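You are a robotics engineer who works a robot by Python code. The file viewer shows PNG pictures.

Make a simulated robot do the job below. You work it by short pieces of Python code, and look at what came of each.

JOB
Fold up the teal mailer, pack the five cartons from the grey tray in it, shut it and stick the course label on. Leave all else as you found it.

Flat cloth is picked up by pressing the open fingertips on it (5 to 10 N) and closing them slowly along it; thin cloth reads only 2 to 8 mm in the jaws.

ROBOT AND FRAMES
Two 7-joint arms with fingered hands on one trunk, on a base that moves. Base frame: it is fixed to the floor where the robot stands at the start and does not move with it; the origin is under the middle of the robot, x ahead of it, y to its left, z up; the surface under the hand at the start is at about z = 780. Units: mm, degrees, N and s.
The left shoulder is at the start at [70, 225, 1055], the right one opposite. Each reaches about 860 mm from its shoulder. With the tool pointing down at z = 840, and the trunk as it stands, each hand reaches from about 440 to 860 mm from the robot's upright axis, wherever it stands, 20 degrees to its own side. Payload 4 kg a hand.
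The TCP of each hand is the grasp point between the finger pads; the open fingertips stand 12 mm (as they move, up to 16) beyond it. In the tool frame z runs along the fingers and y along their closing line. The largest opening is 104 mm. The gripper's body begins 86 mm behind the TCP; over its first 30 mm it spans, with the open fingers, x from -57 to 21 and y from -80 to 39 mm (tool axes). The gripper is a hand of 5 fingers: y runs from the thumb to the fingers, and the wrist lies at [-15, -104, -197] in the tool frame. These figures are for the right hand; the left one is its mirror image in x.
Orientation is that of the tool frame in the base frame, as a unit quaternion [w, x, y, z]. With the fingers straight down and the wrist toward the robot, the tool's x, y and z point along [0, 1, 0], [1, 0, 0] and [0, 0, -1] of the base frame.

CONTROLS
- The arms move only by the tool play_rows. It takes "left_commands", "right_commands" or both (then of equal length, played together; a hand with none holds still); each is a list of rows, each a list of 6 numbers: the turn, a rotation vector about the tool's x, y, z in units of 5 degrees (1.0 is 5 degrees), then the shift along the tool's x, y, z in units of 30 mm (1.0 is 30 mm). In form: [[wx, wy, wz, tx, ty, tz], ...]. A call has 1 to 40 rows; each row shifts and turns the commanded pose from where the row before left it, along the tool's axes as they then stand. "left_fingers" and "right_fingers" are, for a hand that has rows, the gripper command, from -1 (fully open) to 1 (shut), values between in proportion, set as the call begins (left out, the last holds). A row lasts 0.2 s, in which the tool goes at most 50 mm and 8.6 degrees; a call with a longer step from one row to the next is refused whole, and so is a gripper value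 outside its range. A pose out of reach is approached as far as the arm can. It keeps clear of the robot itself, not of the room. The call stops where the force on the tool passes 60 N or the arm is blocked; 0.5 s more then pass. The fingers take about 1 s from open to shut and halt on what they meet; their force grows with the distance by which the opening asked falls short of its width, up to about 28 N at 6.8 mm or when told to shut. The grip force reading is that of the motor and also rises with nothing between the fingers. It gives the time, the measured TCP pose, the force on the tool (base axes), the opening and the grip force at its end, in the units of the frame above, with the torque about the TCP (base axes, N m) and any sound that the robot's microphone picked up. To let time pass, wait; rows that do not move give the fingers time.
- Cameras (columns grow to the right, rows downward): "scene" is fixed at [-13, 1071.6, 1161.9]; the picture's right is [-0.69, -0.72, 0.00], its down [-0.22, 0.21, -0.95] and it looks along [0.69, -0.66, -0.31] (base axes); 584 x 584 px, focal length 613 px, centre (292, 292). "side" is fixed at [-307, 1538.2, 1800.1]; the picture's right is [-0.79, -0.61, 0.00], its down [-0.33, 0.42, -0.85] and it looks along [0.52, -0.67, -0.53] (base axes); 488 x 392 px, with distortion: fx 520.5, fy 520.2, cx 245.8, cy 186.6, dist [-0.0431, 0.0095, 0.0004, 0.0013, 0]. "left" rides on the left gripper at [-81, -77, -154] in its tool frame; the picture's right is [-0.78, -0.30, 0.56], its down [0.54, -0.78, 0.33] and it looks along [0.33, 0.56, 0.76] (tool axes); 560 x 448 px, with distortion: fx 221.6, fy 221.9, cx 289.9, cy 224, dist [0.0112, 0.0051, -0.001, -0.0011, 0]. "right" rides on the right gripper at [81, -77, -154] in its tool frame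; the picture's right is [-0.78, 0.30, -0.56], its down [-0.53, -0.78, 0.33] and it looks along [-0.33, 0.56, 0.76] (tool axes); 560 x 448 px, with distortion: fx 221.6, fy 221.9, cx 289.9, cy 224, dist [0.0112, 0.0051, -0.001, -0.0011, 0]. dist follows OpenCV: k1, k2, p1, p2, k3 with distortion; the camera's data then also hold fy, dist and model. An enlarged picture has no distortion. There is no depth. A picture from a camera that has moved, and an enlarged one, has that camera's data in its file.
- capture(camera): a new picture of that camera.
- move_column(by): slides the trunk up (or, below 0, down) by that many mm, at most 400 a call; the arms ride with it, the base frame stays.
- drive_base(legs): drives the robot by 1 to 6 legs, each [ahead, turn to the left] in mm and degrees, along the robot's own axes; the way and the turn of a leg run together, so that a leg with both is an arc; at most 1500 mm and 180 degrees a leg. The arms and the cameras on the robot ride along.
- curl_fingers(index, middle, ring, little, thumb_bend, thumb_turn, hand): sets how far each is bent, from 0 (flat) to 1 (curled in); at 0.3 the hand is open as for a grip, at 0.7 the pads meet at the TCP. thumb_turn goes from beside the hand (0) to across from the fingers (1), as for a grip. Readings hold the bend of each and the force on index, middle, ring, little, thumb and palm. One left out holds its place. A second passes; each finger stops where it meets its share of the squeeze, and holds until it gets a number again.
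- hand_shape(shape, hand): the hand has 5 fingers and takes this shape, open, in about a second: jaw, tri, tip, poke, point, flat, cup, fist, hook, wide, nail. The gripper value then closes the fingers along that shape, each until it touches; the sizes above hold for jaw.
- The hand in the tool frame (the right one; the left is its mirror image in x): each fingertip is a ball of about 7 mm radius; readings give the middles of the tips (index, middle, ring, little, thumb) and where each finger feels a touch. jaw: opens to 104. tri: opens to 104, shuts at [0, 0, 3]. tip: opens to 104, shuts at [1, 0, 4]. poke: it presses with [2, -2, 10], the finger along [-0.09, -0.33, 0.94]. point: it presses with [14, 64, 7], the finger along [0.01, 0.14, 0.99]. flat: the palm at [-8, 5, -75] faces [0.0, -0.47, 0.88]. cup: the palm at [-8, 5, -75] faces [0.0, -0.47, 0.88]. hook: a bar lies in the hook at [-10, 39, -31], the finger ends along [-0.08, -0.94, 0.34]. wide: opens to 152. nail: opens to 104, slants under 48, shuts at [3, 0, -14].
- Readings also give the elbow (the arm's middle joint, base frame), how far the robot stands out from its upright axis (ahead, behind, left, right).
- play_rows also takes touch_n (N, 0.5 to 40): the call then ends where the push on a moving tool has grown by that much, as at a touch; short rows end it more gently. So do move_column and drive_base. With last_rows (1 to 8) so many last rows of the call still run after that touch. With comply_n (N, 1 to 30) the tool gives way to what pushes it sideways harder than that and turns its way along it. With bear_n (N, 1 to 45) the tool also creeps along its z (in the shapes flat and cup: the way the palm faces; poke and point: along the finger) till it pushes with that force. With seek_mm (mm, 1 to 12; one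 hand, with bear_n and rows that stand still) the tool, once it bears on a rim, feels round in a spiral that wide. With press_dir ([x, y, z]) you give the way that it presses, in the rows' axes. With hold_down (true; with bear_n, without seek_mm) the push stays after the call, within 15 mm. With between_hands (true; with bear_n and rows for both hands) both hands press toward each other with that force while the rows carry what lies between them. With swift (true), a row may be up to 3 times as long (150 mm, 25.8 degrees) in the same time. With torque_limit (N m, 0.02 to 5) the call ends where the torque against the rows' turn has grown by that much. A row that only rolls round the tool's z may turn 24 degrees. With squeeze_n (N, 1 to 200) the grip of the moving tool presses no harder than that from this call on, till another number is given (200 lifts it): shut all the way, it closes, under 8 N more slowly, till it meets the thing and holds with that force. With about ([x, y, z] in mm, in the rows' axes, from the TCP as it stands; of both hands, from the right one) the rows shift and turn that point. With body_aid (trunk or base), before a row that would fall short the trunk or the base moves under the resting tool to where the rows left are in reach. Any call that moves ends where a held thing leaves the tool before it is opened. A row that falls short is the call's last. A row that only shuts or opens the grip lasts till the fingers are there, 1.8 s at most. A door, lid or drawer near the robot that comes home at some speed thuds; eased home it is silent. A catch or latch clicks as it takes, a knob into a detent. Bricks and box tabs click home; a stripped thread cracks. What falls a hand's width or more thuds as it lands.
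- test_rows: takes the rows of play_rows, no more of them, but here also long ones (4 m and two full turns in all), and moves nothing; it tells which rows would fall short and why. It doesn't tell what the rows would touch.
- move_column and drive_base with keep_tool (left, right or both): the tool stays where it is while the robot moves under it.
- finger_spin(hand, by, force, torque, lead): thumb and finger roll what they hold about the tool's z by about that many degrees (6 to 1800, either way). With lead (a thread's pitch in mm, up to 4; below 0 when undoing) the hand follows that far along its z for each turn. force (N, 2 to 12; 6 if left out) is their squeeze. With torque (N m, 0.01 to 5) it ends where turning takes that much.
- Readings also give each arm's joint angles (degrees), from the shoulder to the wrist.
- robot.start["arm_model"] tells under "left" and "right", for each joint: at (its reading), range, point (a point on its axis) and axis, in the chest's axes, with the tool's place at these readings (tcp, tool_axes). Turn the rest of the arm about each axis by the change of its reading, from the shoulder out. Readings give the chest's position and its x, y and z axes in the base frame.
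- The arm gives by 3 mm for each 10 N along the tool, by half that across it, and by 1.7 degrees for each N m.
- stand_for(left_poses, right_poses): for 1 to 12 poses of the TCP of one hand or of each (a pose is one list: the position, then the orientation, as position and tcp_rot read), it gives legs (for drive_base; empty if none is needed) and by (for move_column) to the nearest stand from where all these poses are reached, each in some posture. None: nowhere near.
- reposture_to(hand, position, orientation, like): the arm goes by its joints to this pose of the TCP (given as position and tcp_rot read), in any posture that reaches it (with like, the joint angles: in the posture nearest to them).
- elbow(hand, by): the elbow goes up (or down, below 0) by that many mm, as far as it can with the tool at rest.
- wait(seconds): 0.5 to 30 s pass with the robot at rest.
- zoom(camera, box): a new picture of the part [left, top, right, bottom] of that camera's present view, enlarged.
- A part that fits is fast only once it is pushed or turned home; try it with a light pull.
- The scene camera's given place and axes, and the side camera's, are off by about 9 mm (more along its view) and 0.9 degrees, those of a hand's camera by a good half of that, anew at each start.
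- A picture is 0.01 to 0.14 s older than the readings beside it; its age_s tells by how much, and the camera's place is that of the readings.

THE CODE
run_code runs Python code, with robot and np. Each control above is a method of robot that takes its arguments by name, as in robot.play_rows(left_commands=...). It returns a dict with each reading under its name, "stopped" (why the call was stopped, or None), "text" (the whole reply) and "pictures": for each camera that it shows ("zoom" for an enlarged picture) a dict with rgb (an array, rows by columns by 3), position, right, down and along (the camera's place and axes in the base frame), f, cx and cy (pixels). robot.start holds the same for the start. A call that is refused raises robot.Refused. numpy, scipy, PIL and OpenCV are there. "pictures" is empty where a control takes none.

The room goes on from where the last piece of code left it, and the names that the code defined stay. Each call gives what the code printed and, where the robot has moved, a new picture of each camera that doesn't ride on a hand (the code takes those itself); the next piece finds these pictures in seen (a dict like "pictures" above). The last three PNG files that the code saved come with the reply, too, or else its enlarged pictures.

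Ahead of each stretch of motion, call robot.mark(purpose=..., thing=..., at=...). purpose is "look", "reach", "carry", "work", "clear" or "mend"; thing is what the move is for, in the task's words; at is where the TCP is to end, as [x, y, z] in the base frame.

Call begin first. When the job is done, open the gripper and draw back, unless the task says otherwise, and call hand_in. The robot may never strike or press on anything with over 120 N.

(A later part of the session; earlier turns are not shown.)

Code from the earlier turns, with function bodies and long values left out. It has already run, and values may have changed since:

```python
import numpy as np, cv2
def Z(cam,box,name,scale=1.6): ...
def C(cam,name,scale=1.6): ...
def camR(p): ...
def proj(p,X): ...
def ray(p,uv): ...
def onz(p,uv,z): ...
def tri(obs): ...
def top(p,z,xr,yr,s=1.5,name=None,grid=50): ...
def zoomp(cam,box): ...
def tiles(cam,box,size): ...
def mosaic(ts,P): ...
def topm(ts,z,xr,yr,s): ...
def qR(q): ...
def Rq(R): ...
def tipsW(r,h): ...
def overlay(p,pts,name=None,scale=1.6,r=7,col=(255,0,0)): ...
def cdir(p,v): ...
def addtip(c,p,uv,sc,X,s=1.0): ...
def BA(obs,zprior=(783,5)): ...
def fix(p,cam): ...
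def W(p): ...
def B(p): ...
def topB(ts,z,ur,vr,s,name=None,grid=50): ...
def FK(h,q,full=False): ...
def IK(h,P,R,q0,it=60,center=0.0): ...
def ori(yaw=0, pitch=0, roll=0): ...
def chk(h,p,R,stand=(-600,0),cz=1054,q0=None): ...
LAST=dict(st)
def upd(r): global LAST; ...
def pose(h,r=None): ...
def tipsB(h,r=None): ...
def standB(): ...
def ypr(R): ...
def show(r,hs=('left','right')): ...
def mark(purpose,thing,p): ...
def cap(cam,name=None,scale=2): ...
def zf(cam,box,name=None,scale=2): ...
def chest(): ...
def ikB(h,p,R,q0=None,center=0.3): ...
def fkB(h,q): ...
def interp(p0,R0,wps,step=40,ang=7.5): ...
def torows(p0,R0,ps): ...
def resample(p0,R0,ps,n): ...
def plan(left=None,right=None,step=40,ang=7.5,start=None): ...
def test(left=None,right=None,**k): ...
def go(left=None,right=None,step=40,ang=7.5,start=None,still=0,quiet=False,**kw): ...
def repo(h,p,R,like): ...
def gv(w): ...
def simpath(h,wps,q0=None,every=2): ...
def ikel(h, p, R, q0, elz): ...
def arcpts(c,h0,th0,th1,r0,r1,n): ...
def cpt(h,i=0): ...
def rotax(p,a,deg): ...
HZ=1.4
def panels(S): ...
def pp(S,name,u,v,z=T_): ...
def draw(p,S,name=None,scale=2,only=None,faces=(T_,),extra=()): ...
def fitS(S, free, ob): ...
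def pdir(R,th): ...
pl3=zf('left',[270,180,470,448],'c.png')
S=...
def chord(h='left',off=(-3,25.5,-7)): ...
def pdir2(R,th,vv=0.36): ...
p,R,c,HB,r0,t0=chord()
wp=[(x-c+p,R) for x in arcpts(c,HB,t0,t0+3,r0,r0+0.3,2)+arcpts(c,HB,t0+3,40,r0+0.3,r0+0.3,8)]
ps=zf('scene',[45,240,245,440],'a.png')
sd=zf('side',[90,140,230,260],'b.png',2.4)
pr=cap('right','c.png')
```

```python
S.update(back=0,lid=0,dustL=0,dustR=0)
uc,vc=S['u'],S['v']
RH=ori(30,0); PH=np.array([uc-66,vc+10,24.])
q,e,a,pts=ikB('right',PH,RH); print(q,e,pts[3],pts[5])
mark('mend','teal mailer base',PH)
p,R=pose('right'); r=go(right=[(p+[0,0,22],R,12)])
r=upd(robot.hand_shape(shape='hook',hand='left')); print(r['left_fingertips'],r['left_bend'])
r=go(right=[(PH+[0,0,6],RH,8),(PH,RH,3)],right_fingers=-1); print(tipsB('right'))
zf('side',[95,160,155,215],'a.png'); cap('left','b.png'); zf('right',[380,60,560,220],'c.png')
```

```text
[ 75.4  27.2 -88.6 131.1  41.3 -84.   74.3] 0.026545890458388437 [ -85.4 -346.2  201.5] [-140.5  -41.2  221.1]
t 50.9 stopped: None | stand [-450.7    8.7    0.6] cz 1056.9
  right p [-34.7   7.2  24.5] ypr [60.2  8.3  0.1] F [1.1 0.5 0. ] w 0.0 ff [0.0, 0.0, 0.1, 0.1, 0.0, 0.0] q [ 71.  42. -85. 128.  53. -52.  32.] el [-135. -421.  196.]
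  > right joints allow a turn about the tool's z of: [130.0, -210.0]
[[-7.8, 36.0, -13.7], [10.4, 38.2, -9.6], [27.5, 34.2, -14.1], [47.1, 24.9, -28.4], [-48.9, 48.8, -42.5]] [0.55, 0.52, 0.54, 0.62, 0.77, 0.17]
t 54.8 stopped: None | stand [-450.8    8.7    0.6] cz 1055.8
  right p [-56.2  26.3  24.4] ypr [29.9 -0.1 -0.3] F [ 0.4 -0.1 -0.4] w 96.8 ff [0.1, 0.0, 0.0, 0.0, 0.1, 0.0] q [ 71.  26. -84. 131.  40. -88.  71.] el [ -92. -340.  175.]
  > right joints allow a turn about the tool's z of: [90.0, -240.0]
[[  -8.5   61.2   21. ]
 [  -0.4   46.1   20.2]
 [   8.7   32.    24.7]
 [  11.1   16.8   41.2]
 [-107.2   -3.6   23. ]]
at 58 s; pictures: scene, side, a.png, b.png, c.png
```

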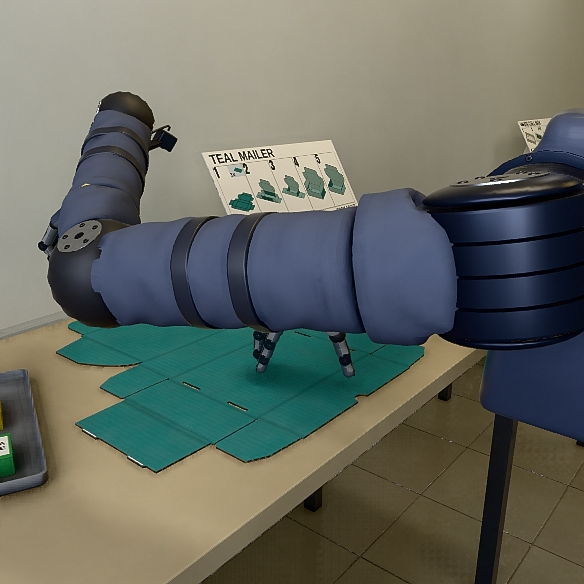

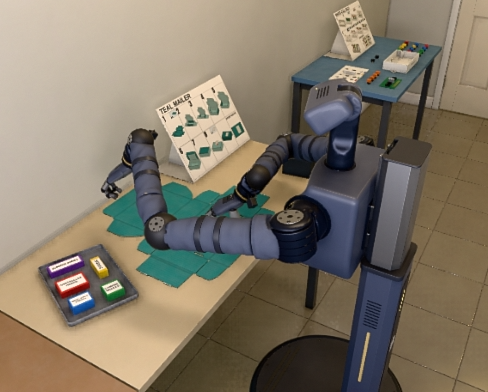

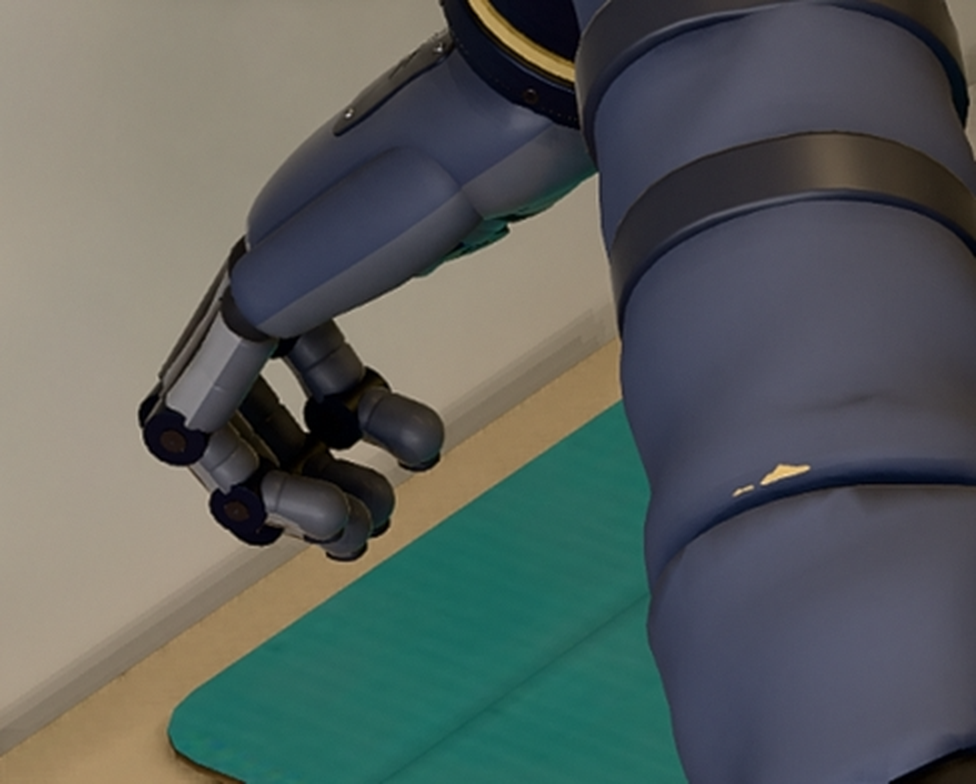

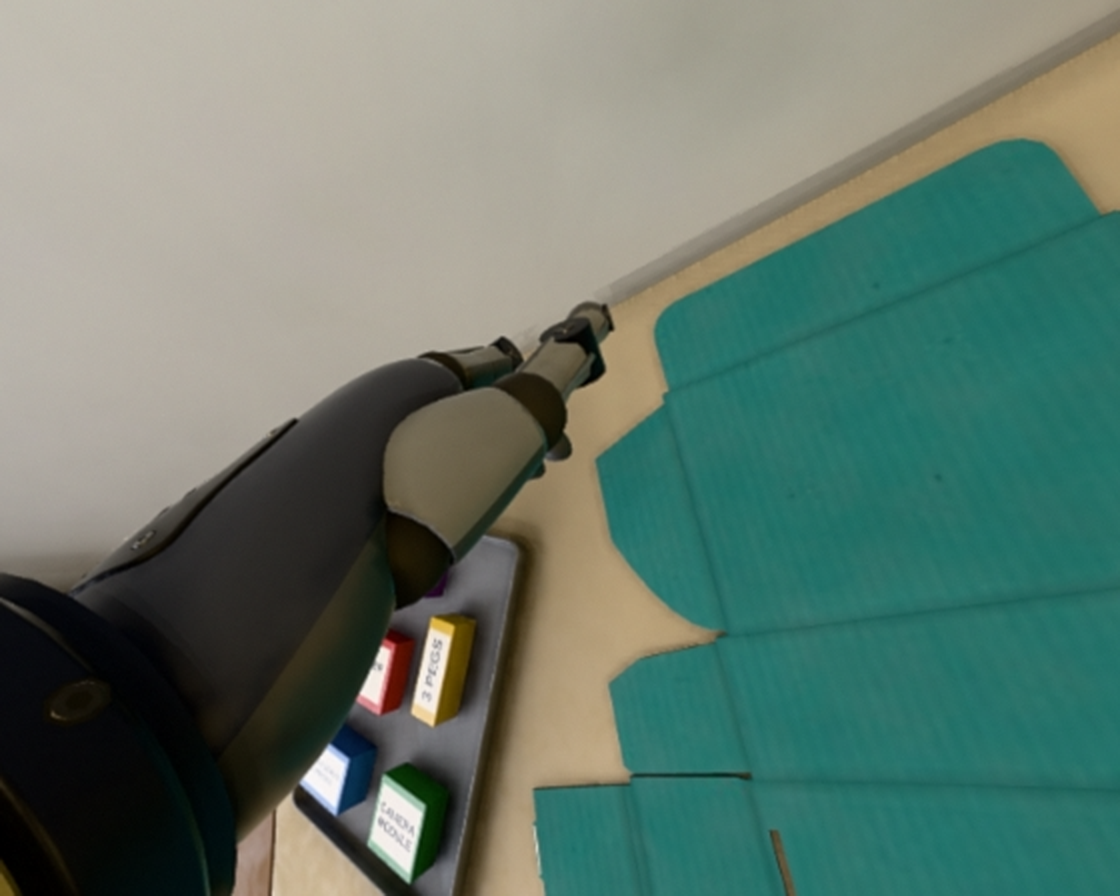

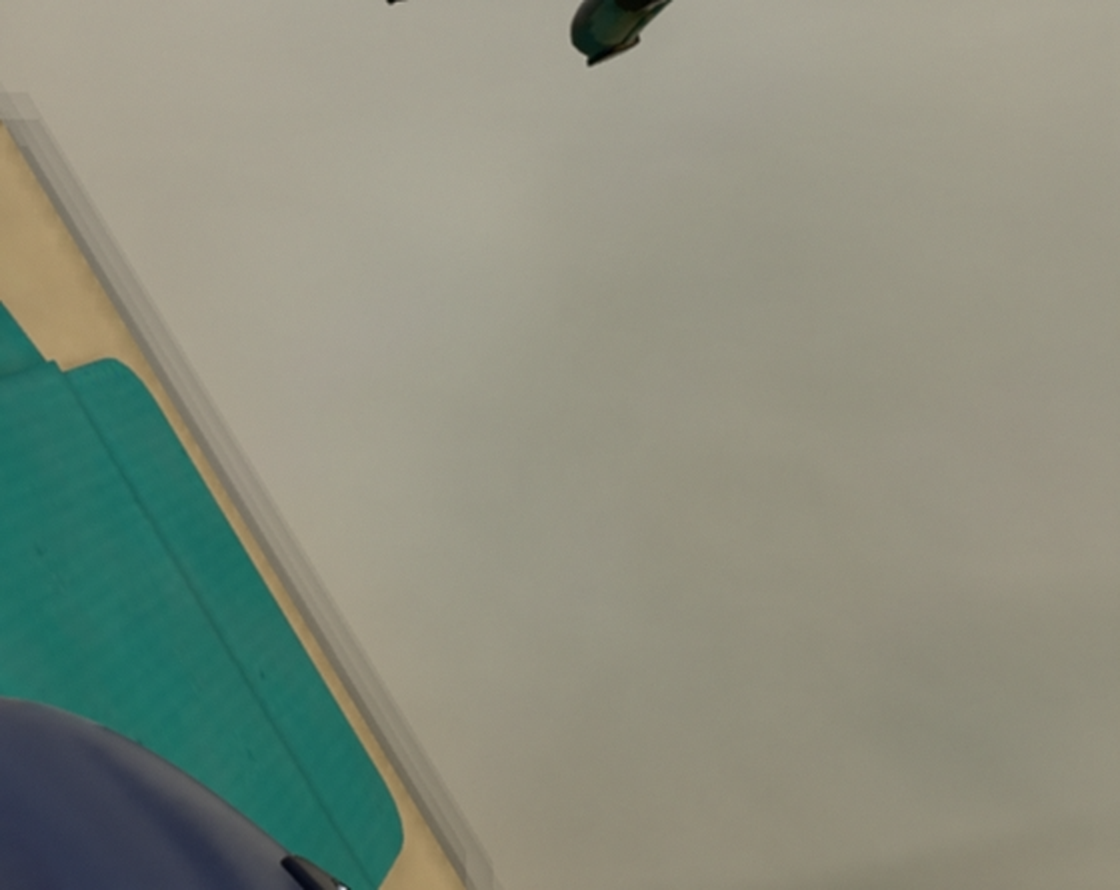

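```python
r=upd(robot.curl_fingers(hand='left',thumb_bend=0.0,thumb_turn=1.0)); print(r['left_fingertips'],r['left_bend'])
mark('work','slide teal mailer to the table edge',(PH[0]-148,PH[1],13))
p,R=pose('right')
r=go(right=[(p+[0,0,-8],R,4)],bear_n=10,still=3,hold_down=True); print(tipsB('right'),r['right_fingertips'])
r=upd(robot.drive_base(legs=[[-148,0]])); show(r); print(r['left_fingertips'])
pl=cap('left','a.png'); pr=cap('right','b.png')
```

```text
[[-7.4, 33.2, -16.3], [10.5, 37.1, -10.7], [27.7, 31.2, -14.5], [46.6, 21.1, -31.4], [-58.3, -77.0, -22.4]] [0.59, 0.52, 0.58, 0.68, 0.03, 0.6]
t 63.5 stopped: None | stand [-450.8    8.7    0.6] cz 1056.8
  right p [-56.2  26.3  13. ] ypr [29.9  1.4 -0.6] F [-2.4 -2.9 11.5] w 96.8 ff [0.0, 10.8, 0.0, 0.0, 0.9, 0.0] q [ 69.  27. -86. 131.  36. -86.  71.] el [ -96. -343.  169.]
  > left_mean force: [0.12, 0.14, 0.06]
  > right_mean force: [-1.8, -1.36, 11.54]
  > right_touch: [-, [-7.7, 61.3, 12.1], -, -, [-0.5, -60.2, 9.7]]
  > right joints allow a turn about the tool's z of: [90.0, -240.0]
[[  -8.5   61.2   11.1]
 [  -0.3   46.1   10.4]
 [   8.7   32.    15.1]
 [  10.7   16.7   31.5]
 [-108.2   -3.3   10.3]] [[6.5, 58.7, 3.3], [-10.7, 58.2, 4.2], [-27.4, 59.1, -0.3], [-41.9, 53.6, -16.7], [0.2, -59.9, 1.2]]
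t 65.4 stopped: None | stand [-599.3    6.4    0.5] cz 1056.4
  left p [ 73.3 139.9 129.3] ypr [14.  -9.2  0.1] F [-0.4  0.5 -0.2] w 94.7 ff [0.0, 0.0, 0.0, 0.1, 0.0, 0.1] q [ 79.  19. -58.  72.  46. -97.  53.] el [-217.  328.  225.]
  right p [-201.2   26.8   14.1] ypr [29.9  1.4 -0.5] F [ 1.  -0.1  9.1] w 100.5 ff [0.1, 8.5, 0.1, 0.1, 0.0, 0.1] q [ 69.  27. -85. 131.  36. -86.  71.] el [-241. -344.  170.]
  > right_touch: [-, [-9.4, 58.6, 10.7], -, -, -]
[[-7.4, 33.2, -16.3], [10.5, 37.1, -10.7], [27.7, 31.2, -14.5], [46.6, 21.1, -31.4], [-2.9, -76.1, -5.7]]
at 65 s; pictures: scene, side, a.png, b.png
```

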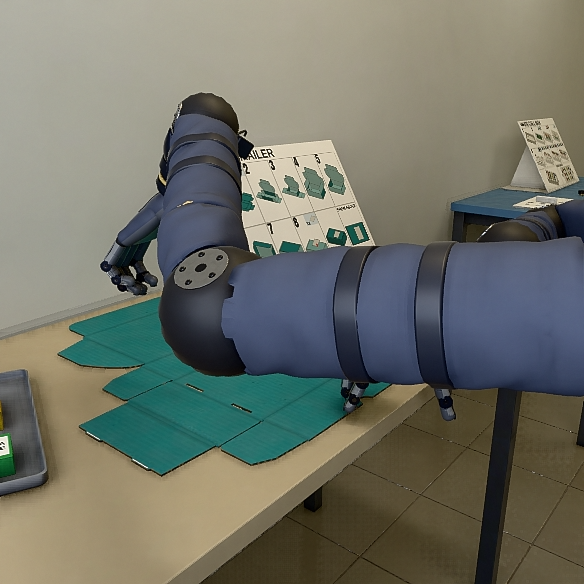

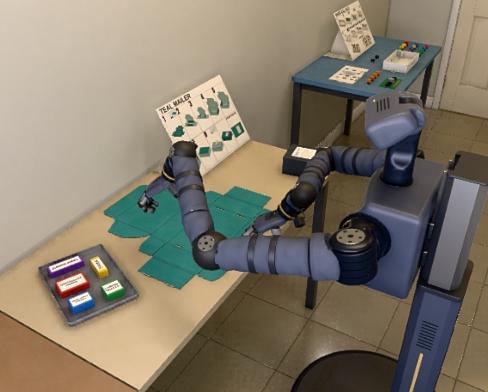

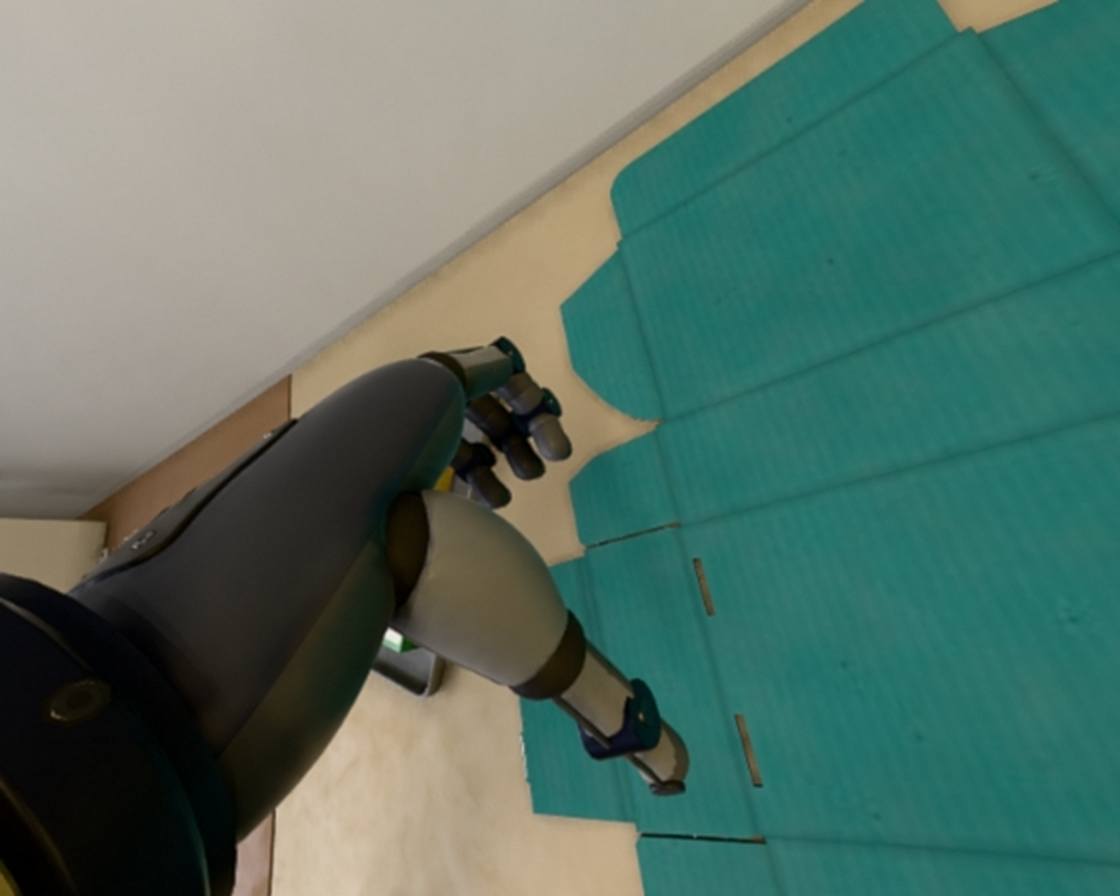

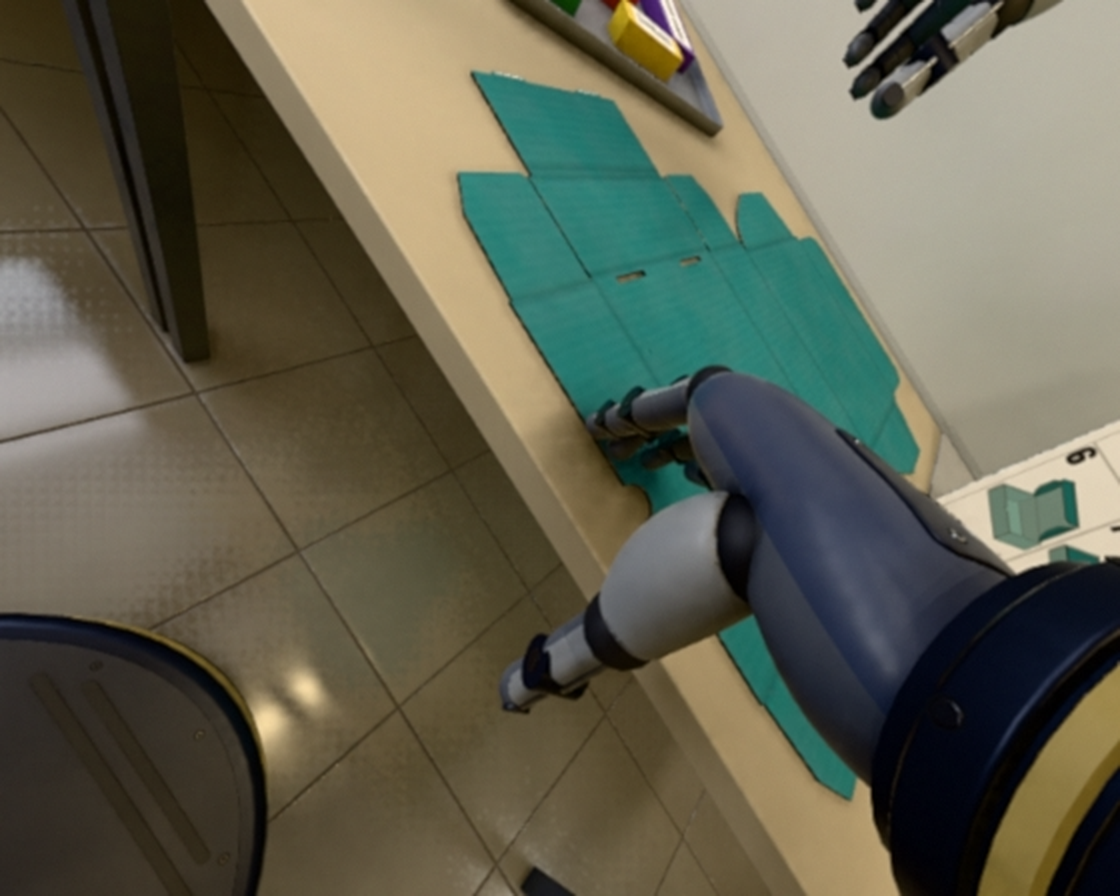

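```python
S=fitS(S,['u','v','yaw'],[(pl,2,(560,307),'dustL',283,176.5),(pl,2,(970,29),'lid',311.5,-114.5),(pl,2,(533,812),'inL',-75.5,273),(pr,2,(471,72),'inL',-75.5,273),(pr,2,(850,799),'feR',-134.5,-200),(pl,2,(762,786),'base',-60,117)])
uc,vc=S['u'],S['v']
RH=ori(35,0); PH=np.array([uc-76,vc+5,26.])
mark('mend','teal mailer base',PH)
p,R=pose('right'); r=go(right=[(p+[0,0,18],R,10),(PH+[0,0,6],RH,35)])
r=upd(robot.curl_fingers(hand='right',index=0.2,middle=0.18,ring=0.2,little=0.2)); print(r['right_fingertips'],r['right_bend']); print(tipsB('right'))
zf('scene',[250,330,410,420],'a.png',1.6);
```

```text
{'u': 1.39, 'v': 16.15, 'yaw': -0.13} res [1.3 1.1 0.6 2.9 1.6 0.7]
t 67.2 stopped: None | stand [-599.1    6.3    0.5] cz 1055.9
  right p [-74.2  19.5  31.3] ypr [35.   0.4 -0.1] F [ 0.1 -0.6  0.8] w 102.1 ff [0.0, 0.1, 0.1, 0.0, 0.0, 0.0] q [ 74.  28. -80. 107.  51. -70.  46.] el [-233. -353.  197.]
  > right joints allow a turn about the tool's z of: [140.0, -190.0]
[[8.1, 72.3, -4.5], [-11.3, 79.0, -1.2], [-29.4, 74.8, -5.3], [-45.9, 62.8, -22.9], [0.9, -59.3, 0.7]] [0.21, 0.18, 0.2, 0.21, 0.24, 0.97]
[[ -19.7   67.1   35.7]
 [  -3.1   55.1   32.5]
 [   3.8   37.8   36.7]
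 [   3.3   17.4   54.3]
 [-123.5  -14.    29.7]]
at 68 s; pictures: scene, side, a.png
```

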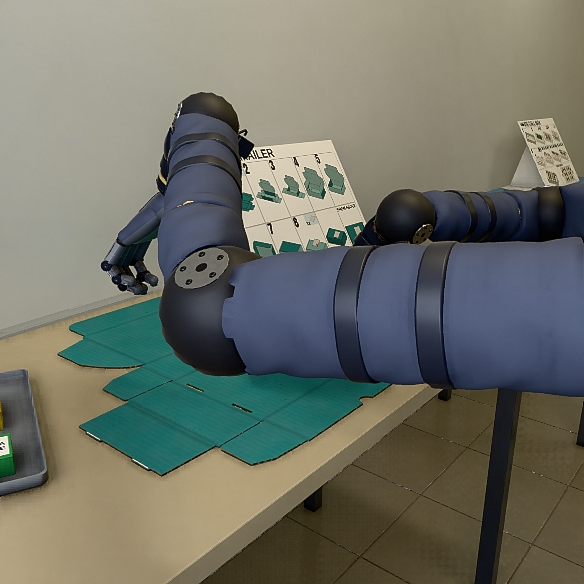

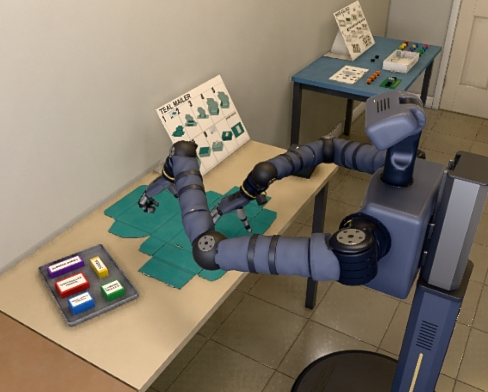

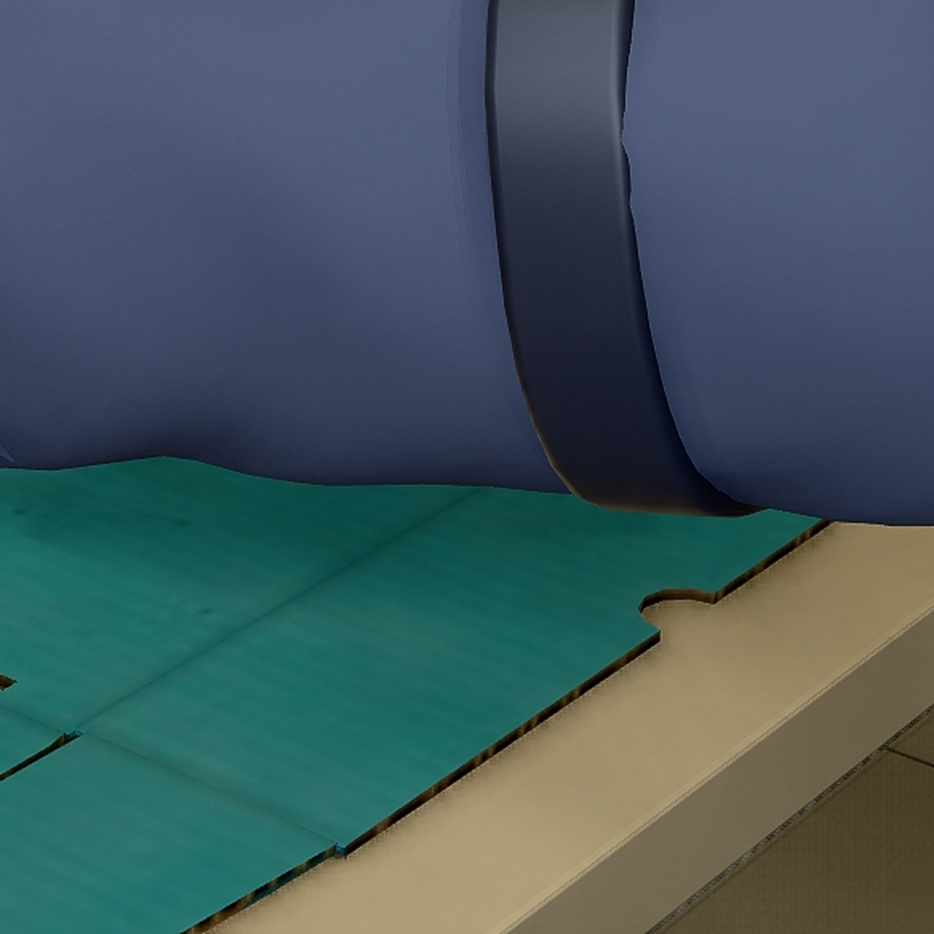

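```python
RH=ori(35,-2); p,R=pose('right'); low=min(tipsB('right')[:3,2])-7-79*np.sin(np.radians(2.4))
mark('work','slide teal mailer to the table edge',p+[-141,-8,-20])
r=go(right=[(p+[0,0,-(low-2.8)+1],RH,7)],bear_n=7,still=3); print(tipsB('right'),r['right_fingertips'])
tc=r.get('right_touch'); print(tc)
p,R=pose('right'); d=np.array([-140-S['u'],-8,0])
r=go(right=[(p+d*0.05,R,8),(p+d*0.95,R,14),(p+d,R,8)],bear_n=7,still=2); print(tipsB('right'))
S.update(u=-140,v=S['v']-8)
pl=cap('left'); pr=cap('right'); draw(pl,S,'a.png'); draw(pr,S,'b.png');
```

```text
t 69.7 stopped: None | stand [-599.2    6.3    0.5] cz 1056.0
  right p [-73.2  18.9  10.9] ypr [34.9 -0.9 -0.2] F [-1.5 -1.9  9. ] w 118.3 ff [0.0, 6.8, 0.1, 0.0, 1.7, 0.0] q [ 72.  27. -81. 106.  50. -69.  46.] el [-237. -347.  188.]
  > left_mean force: [-0.33, 0.07, 0.24]
  > right_mean force: [-2.47, -1.68, 9.63]
  > right_touch: [-, [-10.3, 83.6, 4.7], -, -, [-0.8, -59.7, 8.0]]
  > right joints allow a turn about the tool's z of: [150.0, -160.0]
[[ -18.4   66.9   14.2]
 [  -1.5   55.4    9.4]
 [   5.1   37.6   15.1]
 [   5.7   17.1   34.1]
 [-122.4  -14.7   11.5]] [[8.1, 72.3, -4.5], [-11.0, 79.7, 0.2], [-29.4, 74.8, -5.3], [-46.7, 63.3, -24.1], [0.6, -59.6, 0.4]]
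[None, [-10.3, 83.6, 4.7], None, None, [-0.8, -59.7, 8.0]]
t 71.6 stopped: stopped in row 7 (right hand): the held thing left the tool; the commanded pose is now the measured one | stand [-599.2    6.3    0.5] cz 1056.4
  right p [-137.5   16.4   10.3] ypr [34.8 -0.8  0. ] F [0.8 0.3 3.8] w 117.6 ff [0.1, 3.7, 0.0, 0.1, 0.1, 0.0] q [ 70.  30. -81. 119.  45. -75.  55.] el [-246. -363.  176.]
  > right_touch: [-, [-9.1, 81.1, 6.1], -, -, -]
  > right joints allow a turn about the tool's z of: [120.0, -210.0]
  > stopped in row 7 (right hand): the held thing left the tool; the commanded pose is now the measured one
[[ -82.7   64.3   13.8]
 [ -68.1   51.4    9.9]
 [ -59.2   34.9   14.6]
 [ -58.6   14.3   33.5]
 [-187.8  -17.1    8.6]]
at 72 s; pictures: scene, side, a.png, b.png
```

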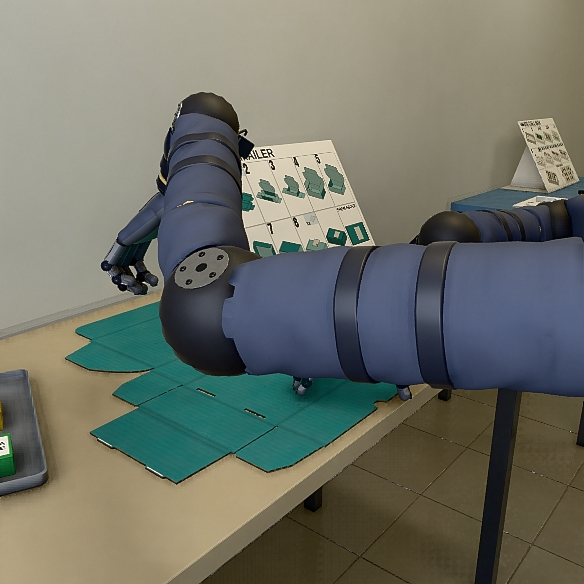

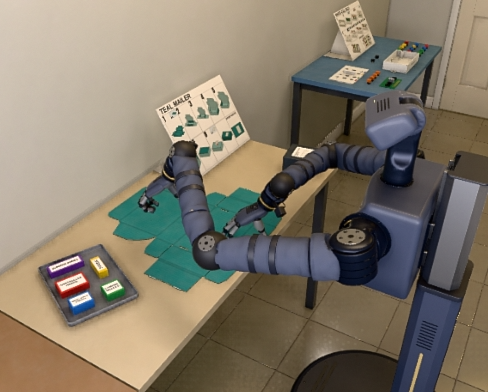

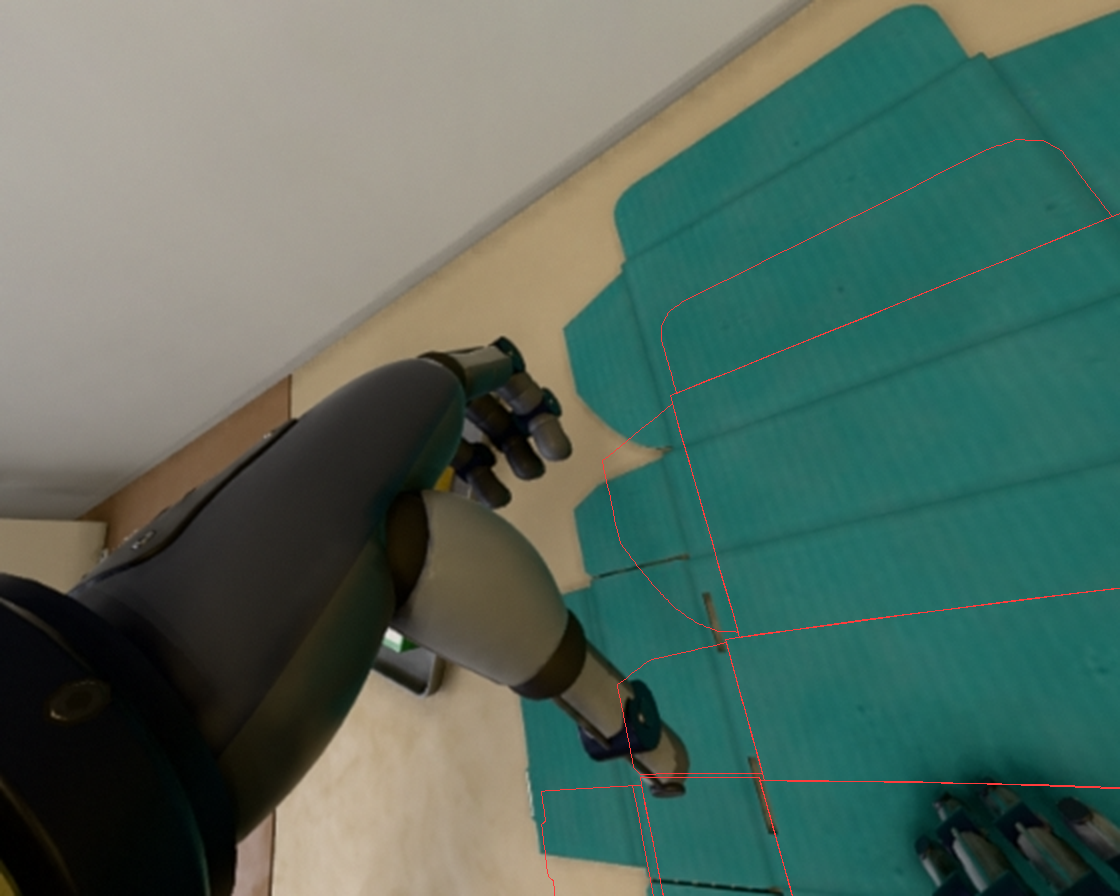

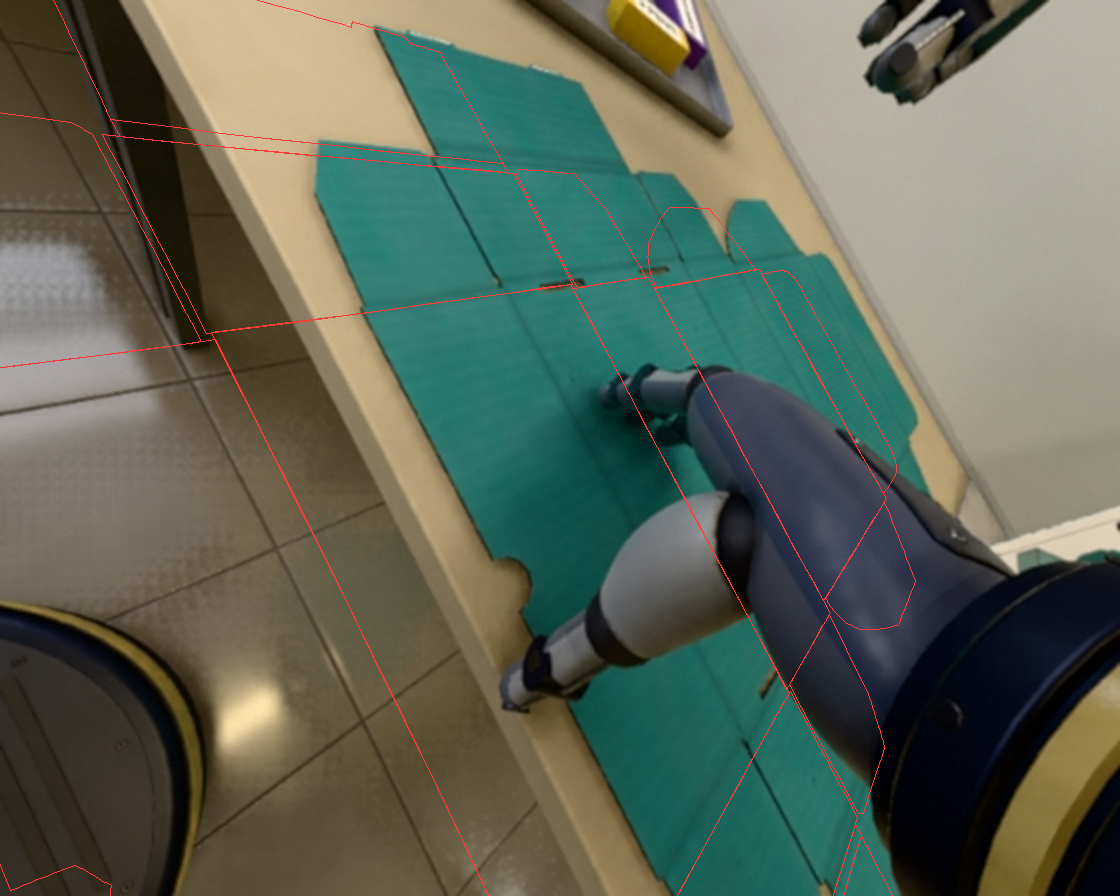

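```python
S=fitS({**S,'u':-20},['u','v','yaw'],[(pl,2,(563,329),'dustL',283,176.5),(pl,2,(980,54),'lid',311.5,-114.5),(pl,2,(540,853),'inL',-75.5,273),(pr,2,(375,27),'inL',-75.5,273),(pr,2,(319,141),'feL',-134.5,200),(pr,2,(362,311),'front',-152.5,123)])
TL_=np.array(LAST['left_fingertips']); TR_=np.array(LAST['right_fingertips']); print(TL_,TR_)
RL=ori(0,-8); RH=ori(10,-7)
eL=pp(S,'beL',146.8,168); eR=pp(S,'beR',146.8,-166)
PL=np.r_[eL[:2],0]+[13,0,9.3]-RL@TL_[1]; PR=np.r_[eR[:2],0]+[14,0,8.0]-RH@np.array([-11.3,79,-1.2]); print(PL,PR)
print((PL+TL_@RL.T),(PR+TR_@RH.T))
p,R=pose('right'); pl_,Rl_=pose('left')
wr=[(p+[0,0,20],R,12),(PR+[0,0,20],RH,35),(PR+[0,0,5],RH,8)]; wl=[(PL+[0,0,30],RL,25),(PL+[0,0,5],RL,10)]
test(left=wl,right=wr)
```

```text
{'u': -19.04, 'v': 13.96, 'yaw': 0.45} res [1.9 1.2 2.  0.8 0.5 1.2]
[[ -7.4  33.2 -16.3]
 [ 10.5  37.1 -10.7]
 [ 27.7  31.2 -14.5]
 [ 46.6  21.1 -31.4]
 [ -2.5 -76.7  -6.2]] [[  8.1  72.3  -4.5]
 [-10.8  77.   -0.6]
 [-29.4  74.8  -5.3]
 [-46.7  63.3 -24.1]
 [  1.1 -60.4   2.5]]
[101.2 172.6   3.9] [  63.7 -153.4   16.4]
[[136.4 165.2  15.4]
 [139.4 183.1   9.3]
 [134.1 200.3  13.9]
 [126.5 219.2  32. ]
 [ 26.1 170.1  20.7]] [[ 133.5 -132.9   12.1]
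 [ 140.9 -150.7    7.6]
 [ 142.6 -169.3   12.6]
 [ 136.6 -188.    32.6]
 [   4.2 -162.8   21.3]]
rows 12 every row is in reach
left fingertips at the last pose, as now bent (base frame): [[710.0, 699.0, 800.0], [711.0, 718.0, 794.0], [704.0, 735.0, 799.0], [694.0, 752.0, 816.0], [600.0, 690.0, 805.0]]
right fingertips at the last pose, as now bent (base frame): [[745.0, 402.0, 794.0], [753.0, 386.0, 789.0], [757.0, 367.0, 795.0], [755.0, 349.0, 815.0], [620.0, 356.0, 805.0]]
at 72 s; pictures: scene, side
```

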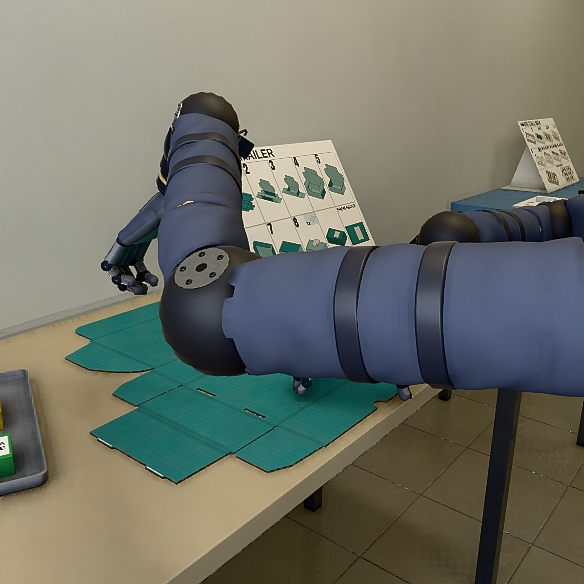

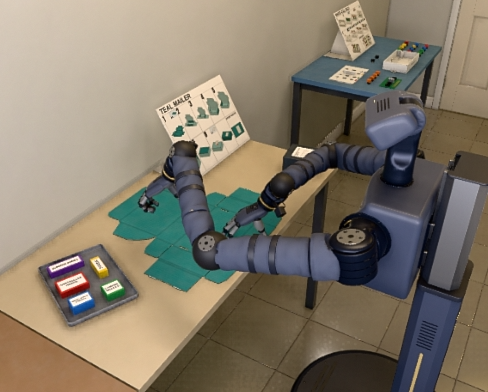

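```python
mark('mend','teal mailer rear ears',PL)
r=go(left=wl,right=wr); print(tipsB('left')[1],tipsB('right')[1])
pl_,Rl_=pose('left'); p,R=pose('right')
r=go(left=[(PL+[0,0,1],RL,3)],right=[(PR+[0,0,1],RH,3)],bear_n=2,still=2); print(tipsB('left')[1],tipsB('right')[1])
pl=zf('left',[200,150,400,310]); pr=zf('right',[200,120,400,280]); draw(pl,S,'a.png'); draw(pr,S,'b.png');
```

```text
t 74.5 stopped: None | stand [-599.1    6.3    0.5] cz 1056.3
  left p [102.4 174.6   9.6] ypr [ 0.1 -8.   0.2] F [0.5 0.8 0.1] w 95.6 ff [0.0, 0.1, 0.0, 0.0, 0.0, 0.0] q [ 68.  22. -59.  65.  46. -77.  34.] el [-239.  344.  170.]
  right p [  63.5 -153.5   20.2] ypr [10.1 -7.6 -0.2] F [-0.5  0.5  0.7] w 117.7 ff [0.0, 0.0, 0.0, 0.0, 0.0, 0.0] q [ 76.  34. -75.  79.  60. -70.  36.] el [-248. -383.  211.]
  > left joints allow a turn about the tool's z of: [60.0, -70.0]
  > right joints allow a turn about the tool's z of: [100.0, -80.0]
[140.6 185.1  15.1] [ 141.9 -150.5   10.4]
t 75.8 stopped: None | stand [-599.1    6.3    0.5] cz 1056.3
  left p [ 99.5 170.8   1.4] ypr [ 0.1 -7.9  0.1] F [-0.  -0.3  1.4] w 95.6 ff [0.0, 1.2, 0.0, 0.0, 0.0, 0.1] q [ 68.  22. -59.  65.  45. -76.  35.] el [-238.  342.  164.]
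  right p [  62.  -155.5   15. ] ypr [10.  -6.7  0. ] F [-0.2  0.2  1.3] w 117.7 ff [0.1, 1.5, 0.0, 0.0, 0.0, 0.0] q [ 75.  34. -75.  80.  59. -69.  37.] el [-251. -385.  208.]
  > left_mean force: [-0.17, 0.14, 0.48]
  > left_touch: [-, [11.1, 38.5, -4.3], -, -, -]
  > right_mean force: [-0.21, -0.09, 1.77]
  > right_touch: [-, [-8.7, 83.5, 3.8], -, -, -]
  > left joints allow a turn about the tool's z of: [60.0, -70.0]
  > right joints allow a turn about the tool's z of: [100.0, -80.0]
[137.7 181.3   6.9] [ 142.1 -152.4    6.7]
at 76 s; pictures: scene, side, a.png, b.png
```

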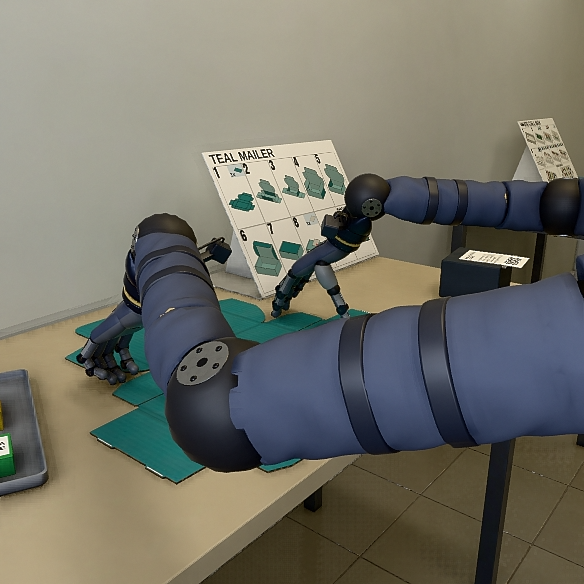

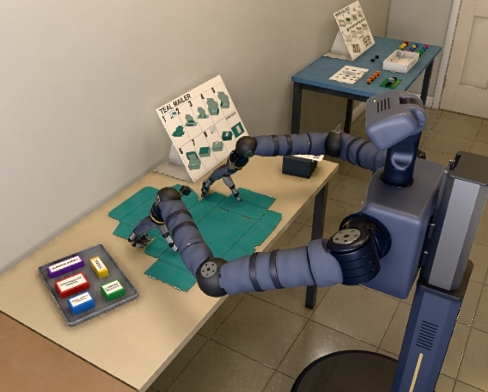

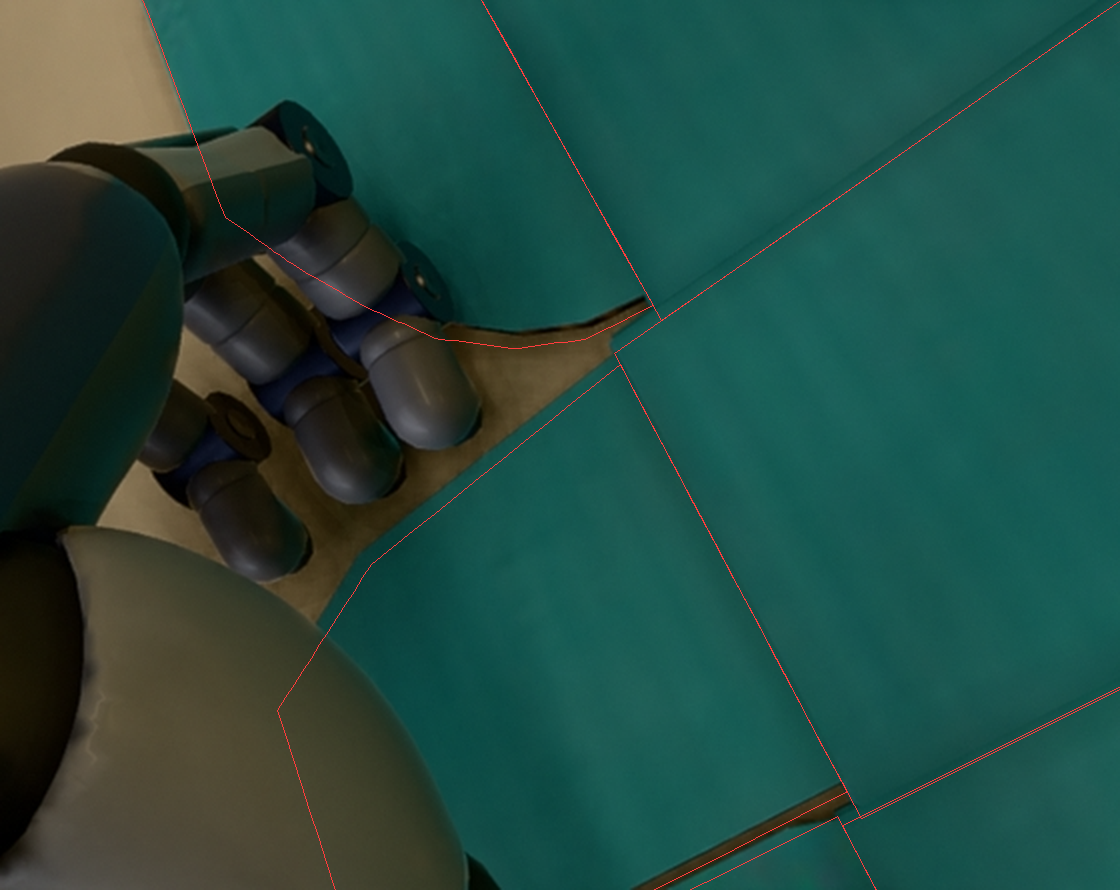

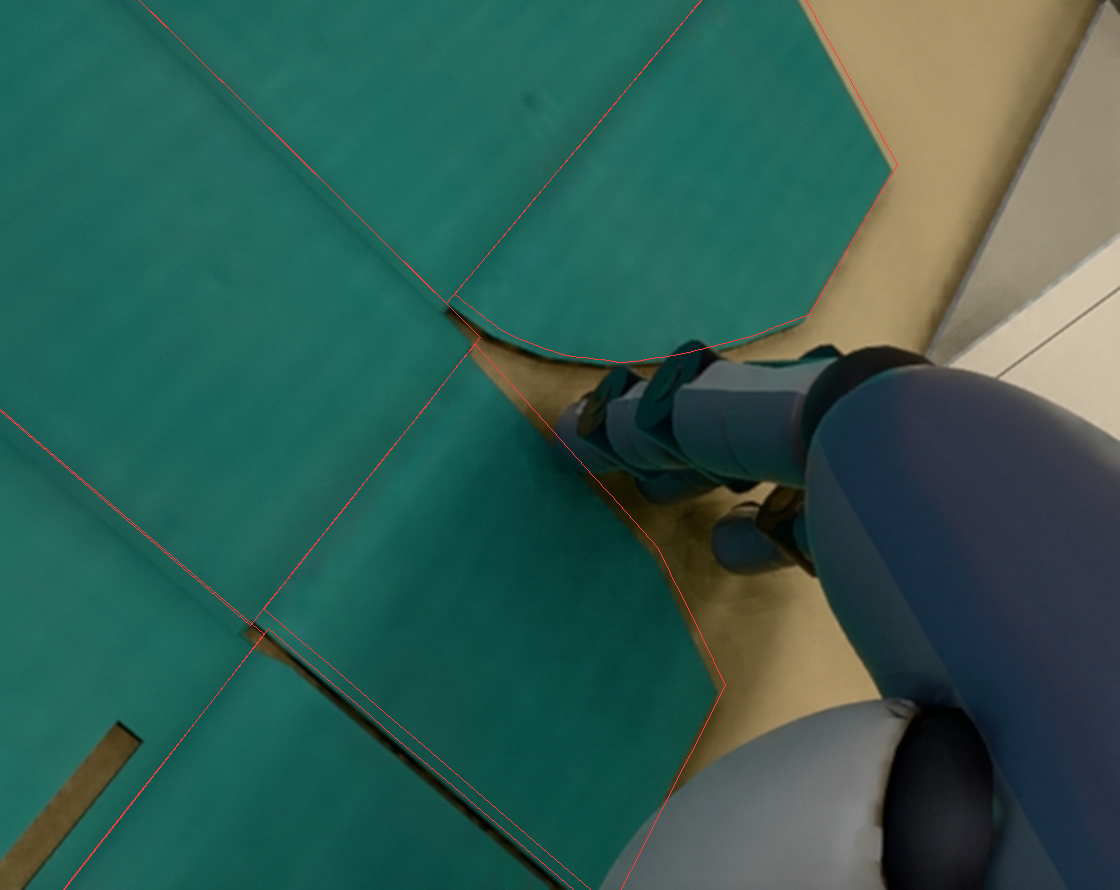

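```python
pl_,Rl_=pose('left'); p,R=pose('right')
mark('work','slide teal mailer to the table edge',pl_+[-125,0,0])
r=go(left=[(pl_+[-5,0,0],Rl_,2.5),(pl_+[-12,0,0],Rl_,7),(pl_+[-117,0,0],Rl_,14),(pl_+[-125,0,0],Rl_,5)],right=[(p+[-11,0,0],R,6),(p+[-18,0,0],R,8),(p+[-123,0,0],R,14),(p+[-131,0,0],R,5)],bear_n=2)
S.update(u=-140,yaw=0)
pl=cap('left'); pr=cap('right'); draw(pl,S,'a.png'); draw(pr,S,'b.png'); print(tipsB('left')[1],tipsB('right')[1])
```

```text
t 78.9 stopped: None | stand [-599.1    6.3    0.5] cz 1056.4
  left p [-26.  171.4   1.6] ypr [ 0.2 -8.  -0.1] F [1.  0.3 1.9] w 95.8 ff [0.1, 1.3, 0.0, 0.1, 0.1, 0.1] q [ 57.  36. -57. 101.  43. -88.  51.] el [-293.  417.  137.]
  right p [ -67.4 -153.9   17.1] ypr [ 9.9 -6.7  0. ] F [ 0.7 -0.8  2.7] w 117.8 ff [0.0, 2.0, 0.1, 0.0, 0.0, 0.0] q [ 70.  48. -74. 113.  53. -78.  54.] el [-305. -447.  198.]
  > left_touch: [-, [9.7, 35.5, -5.6], -, -, -]
  > right_touch: [-, [-8.7, 84.9, 5.2], -, -, -]
  > left joints allow a turn about the tool's z of: [140.0, -150.0]
  > right joints allow a turn about the tool's z of: [130.0, -200.0]
[ 12.2 182.    7. ] [  14.6 -151.6    7.9]
at 79 s; pictures: scene, side, a.png, b.png
```

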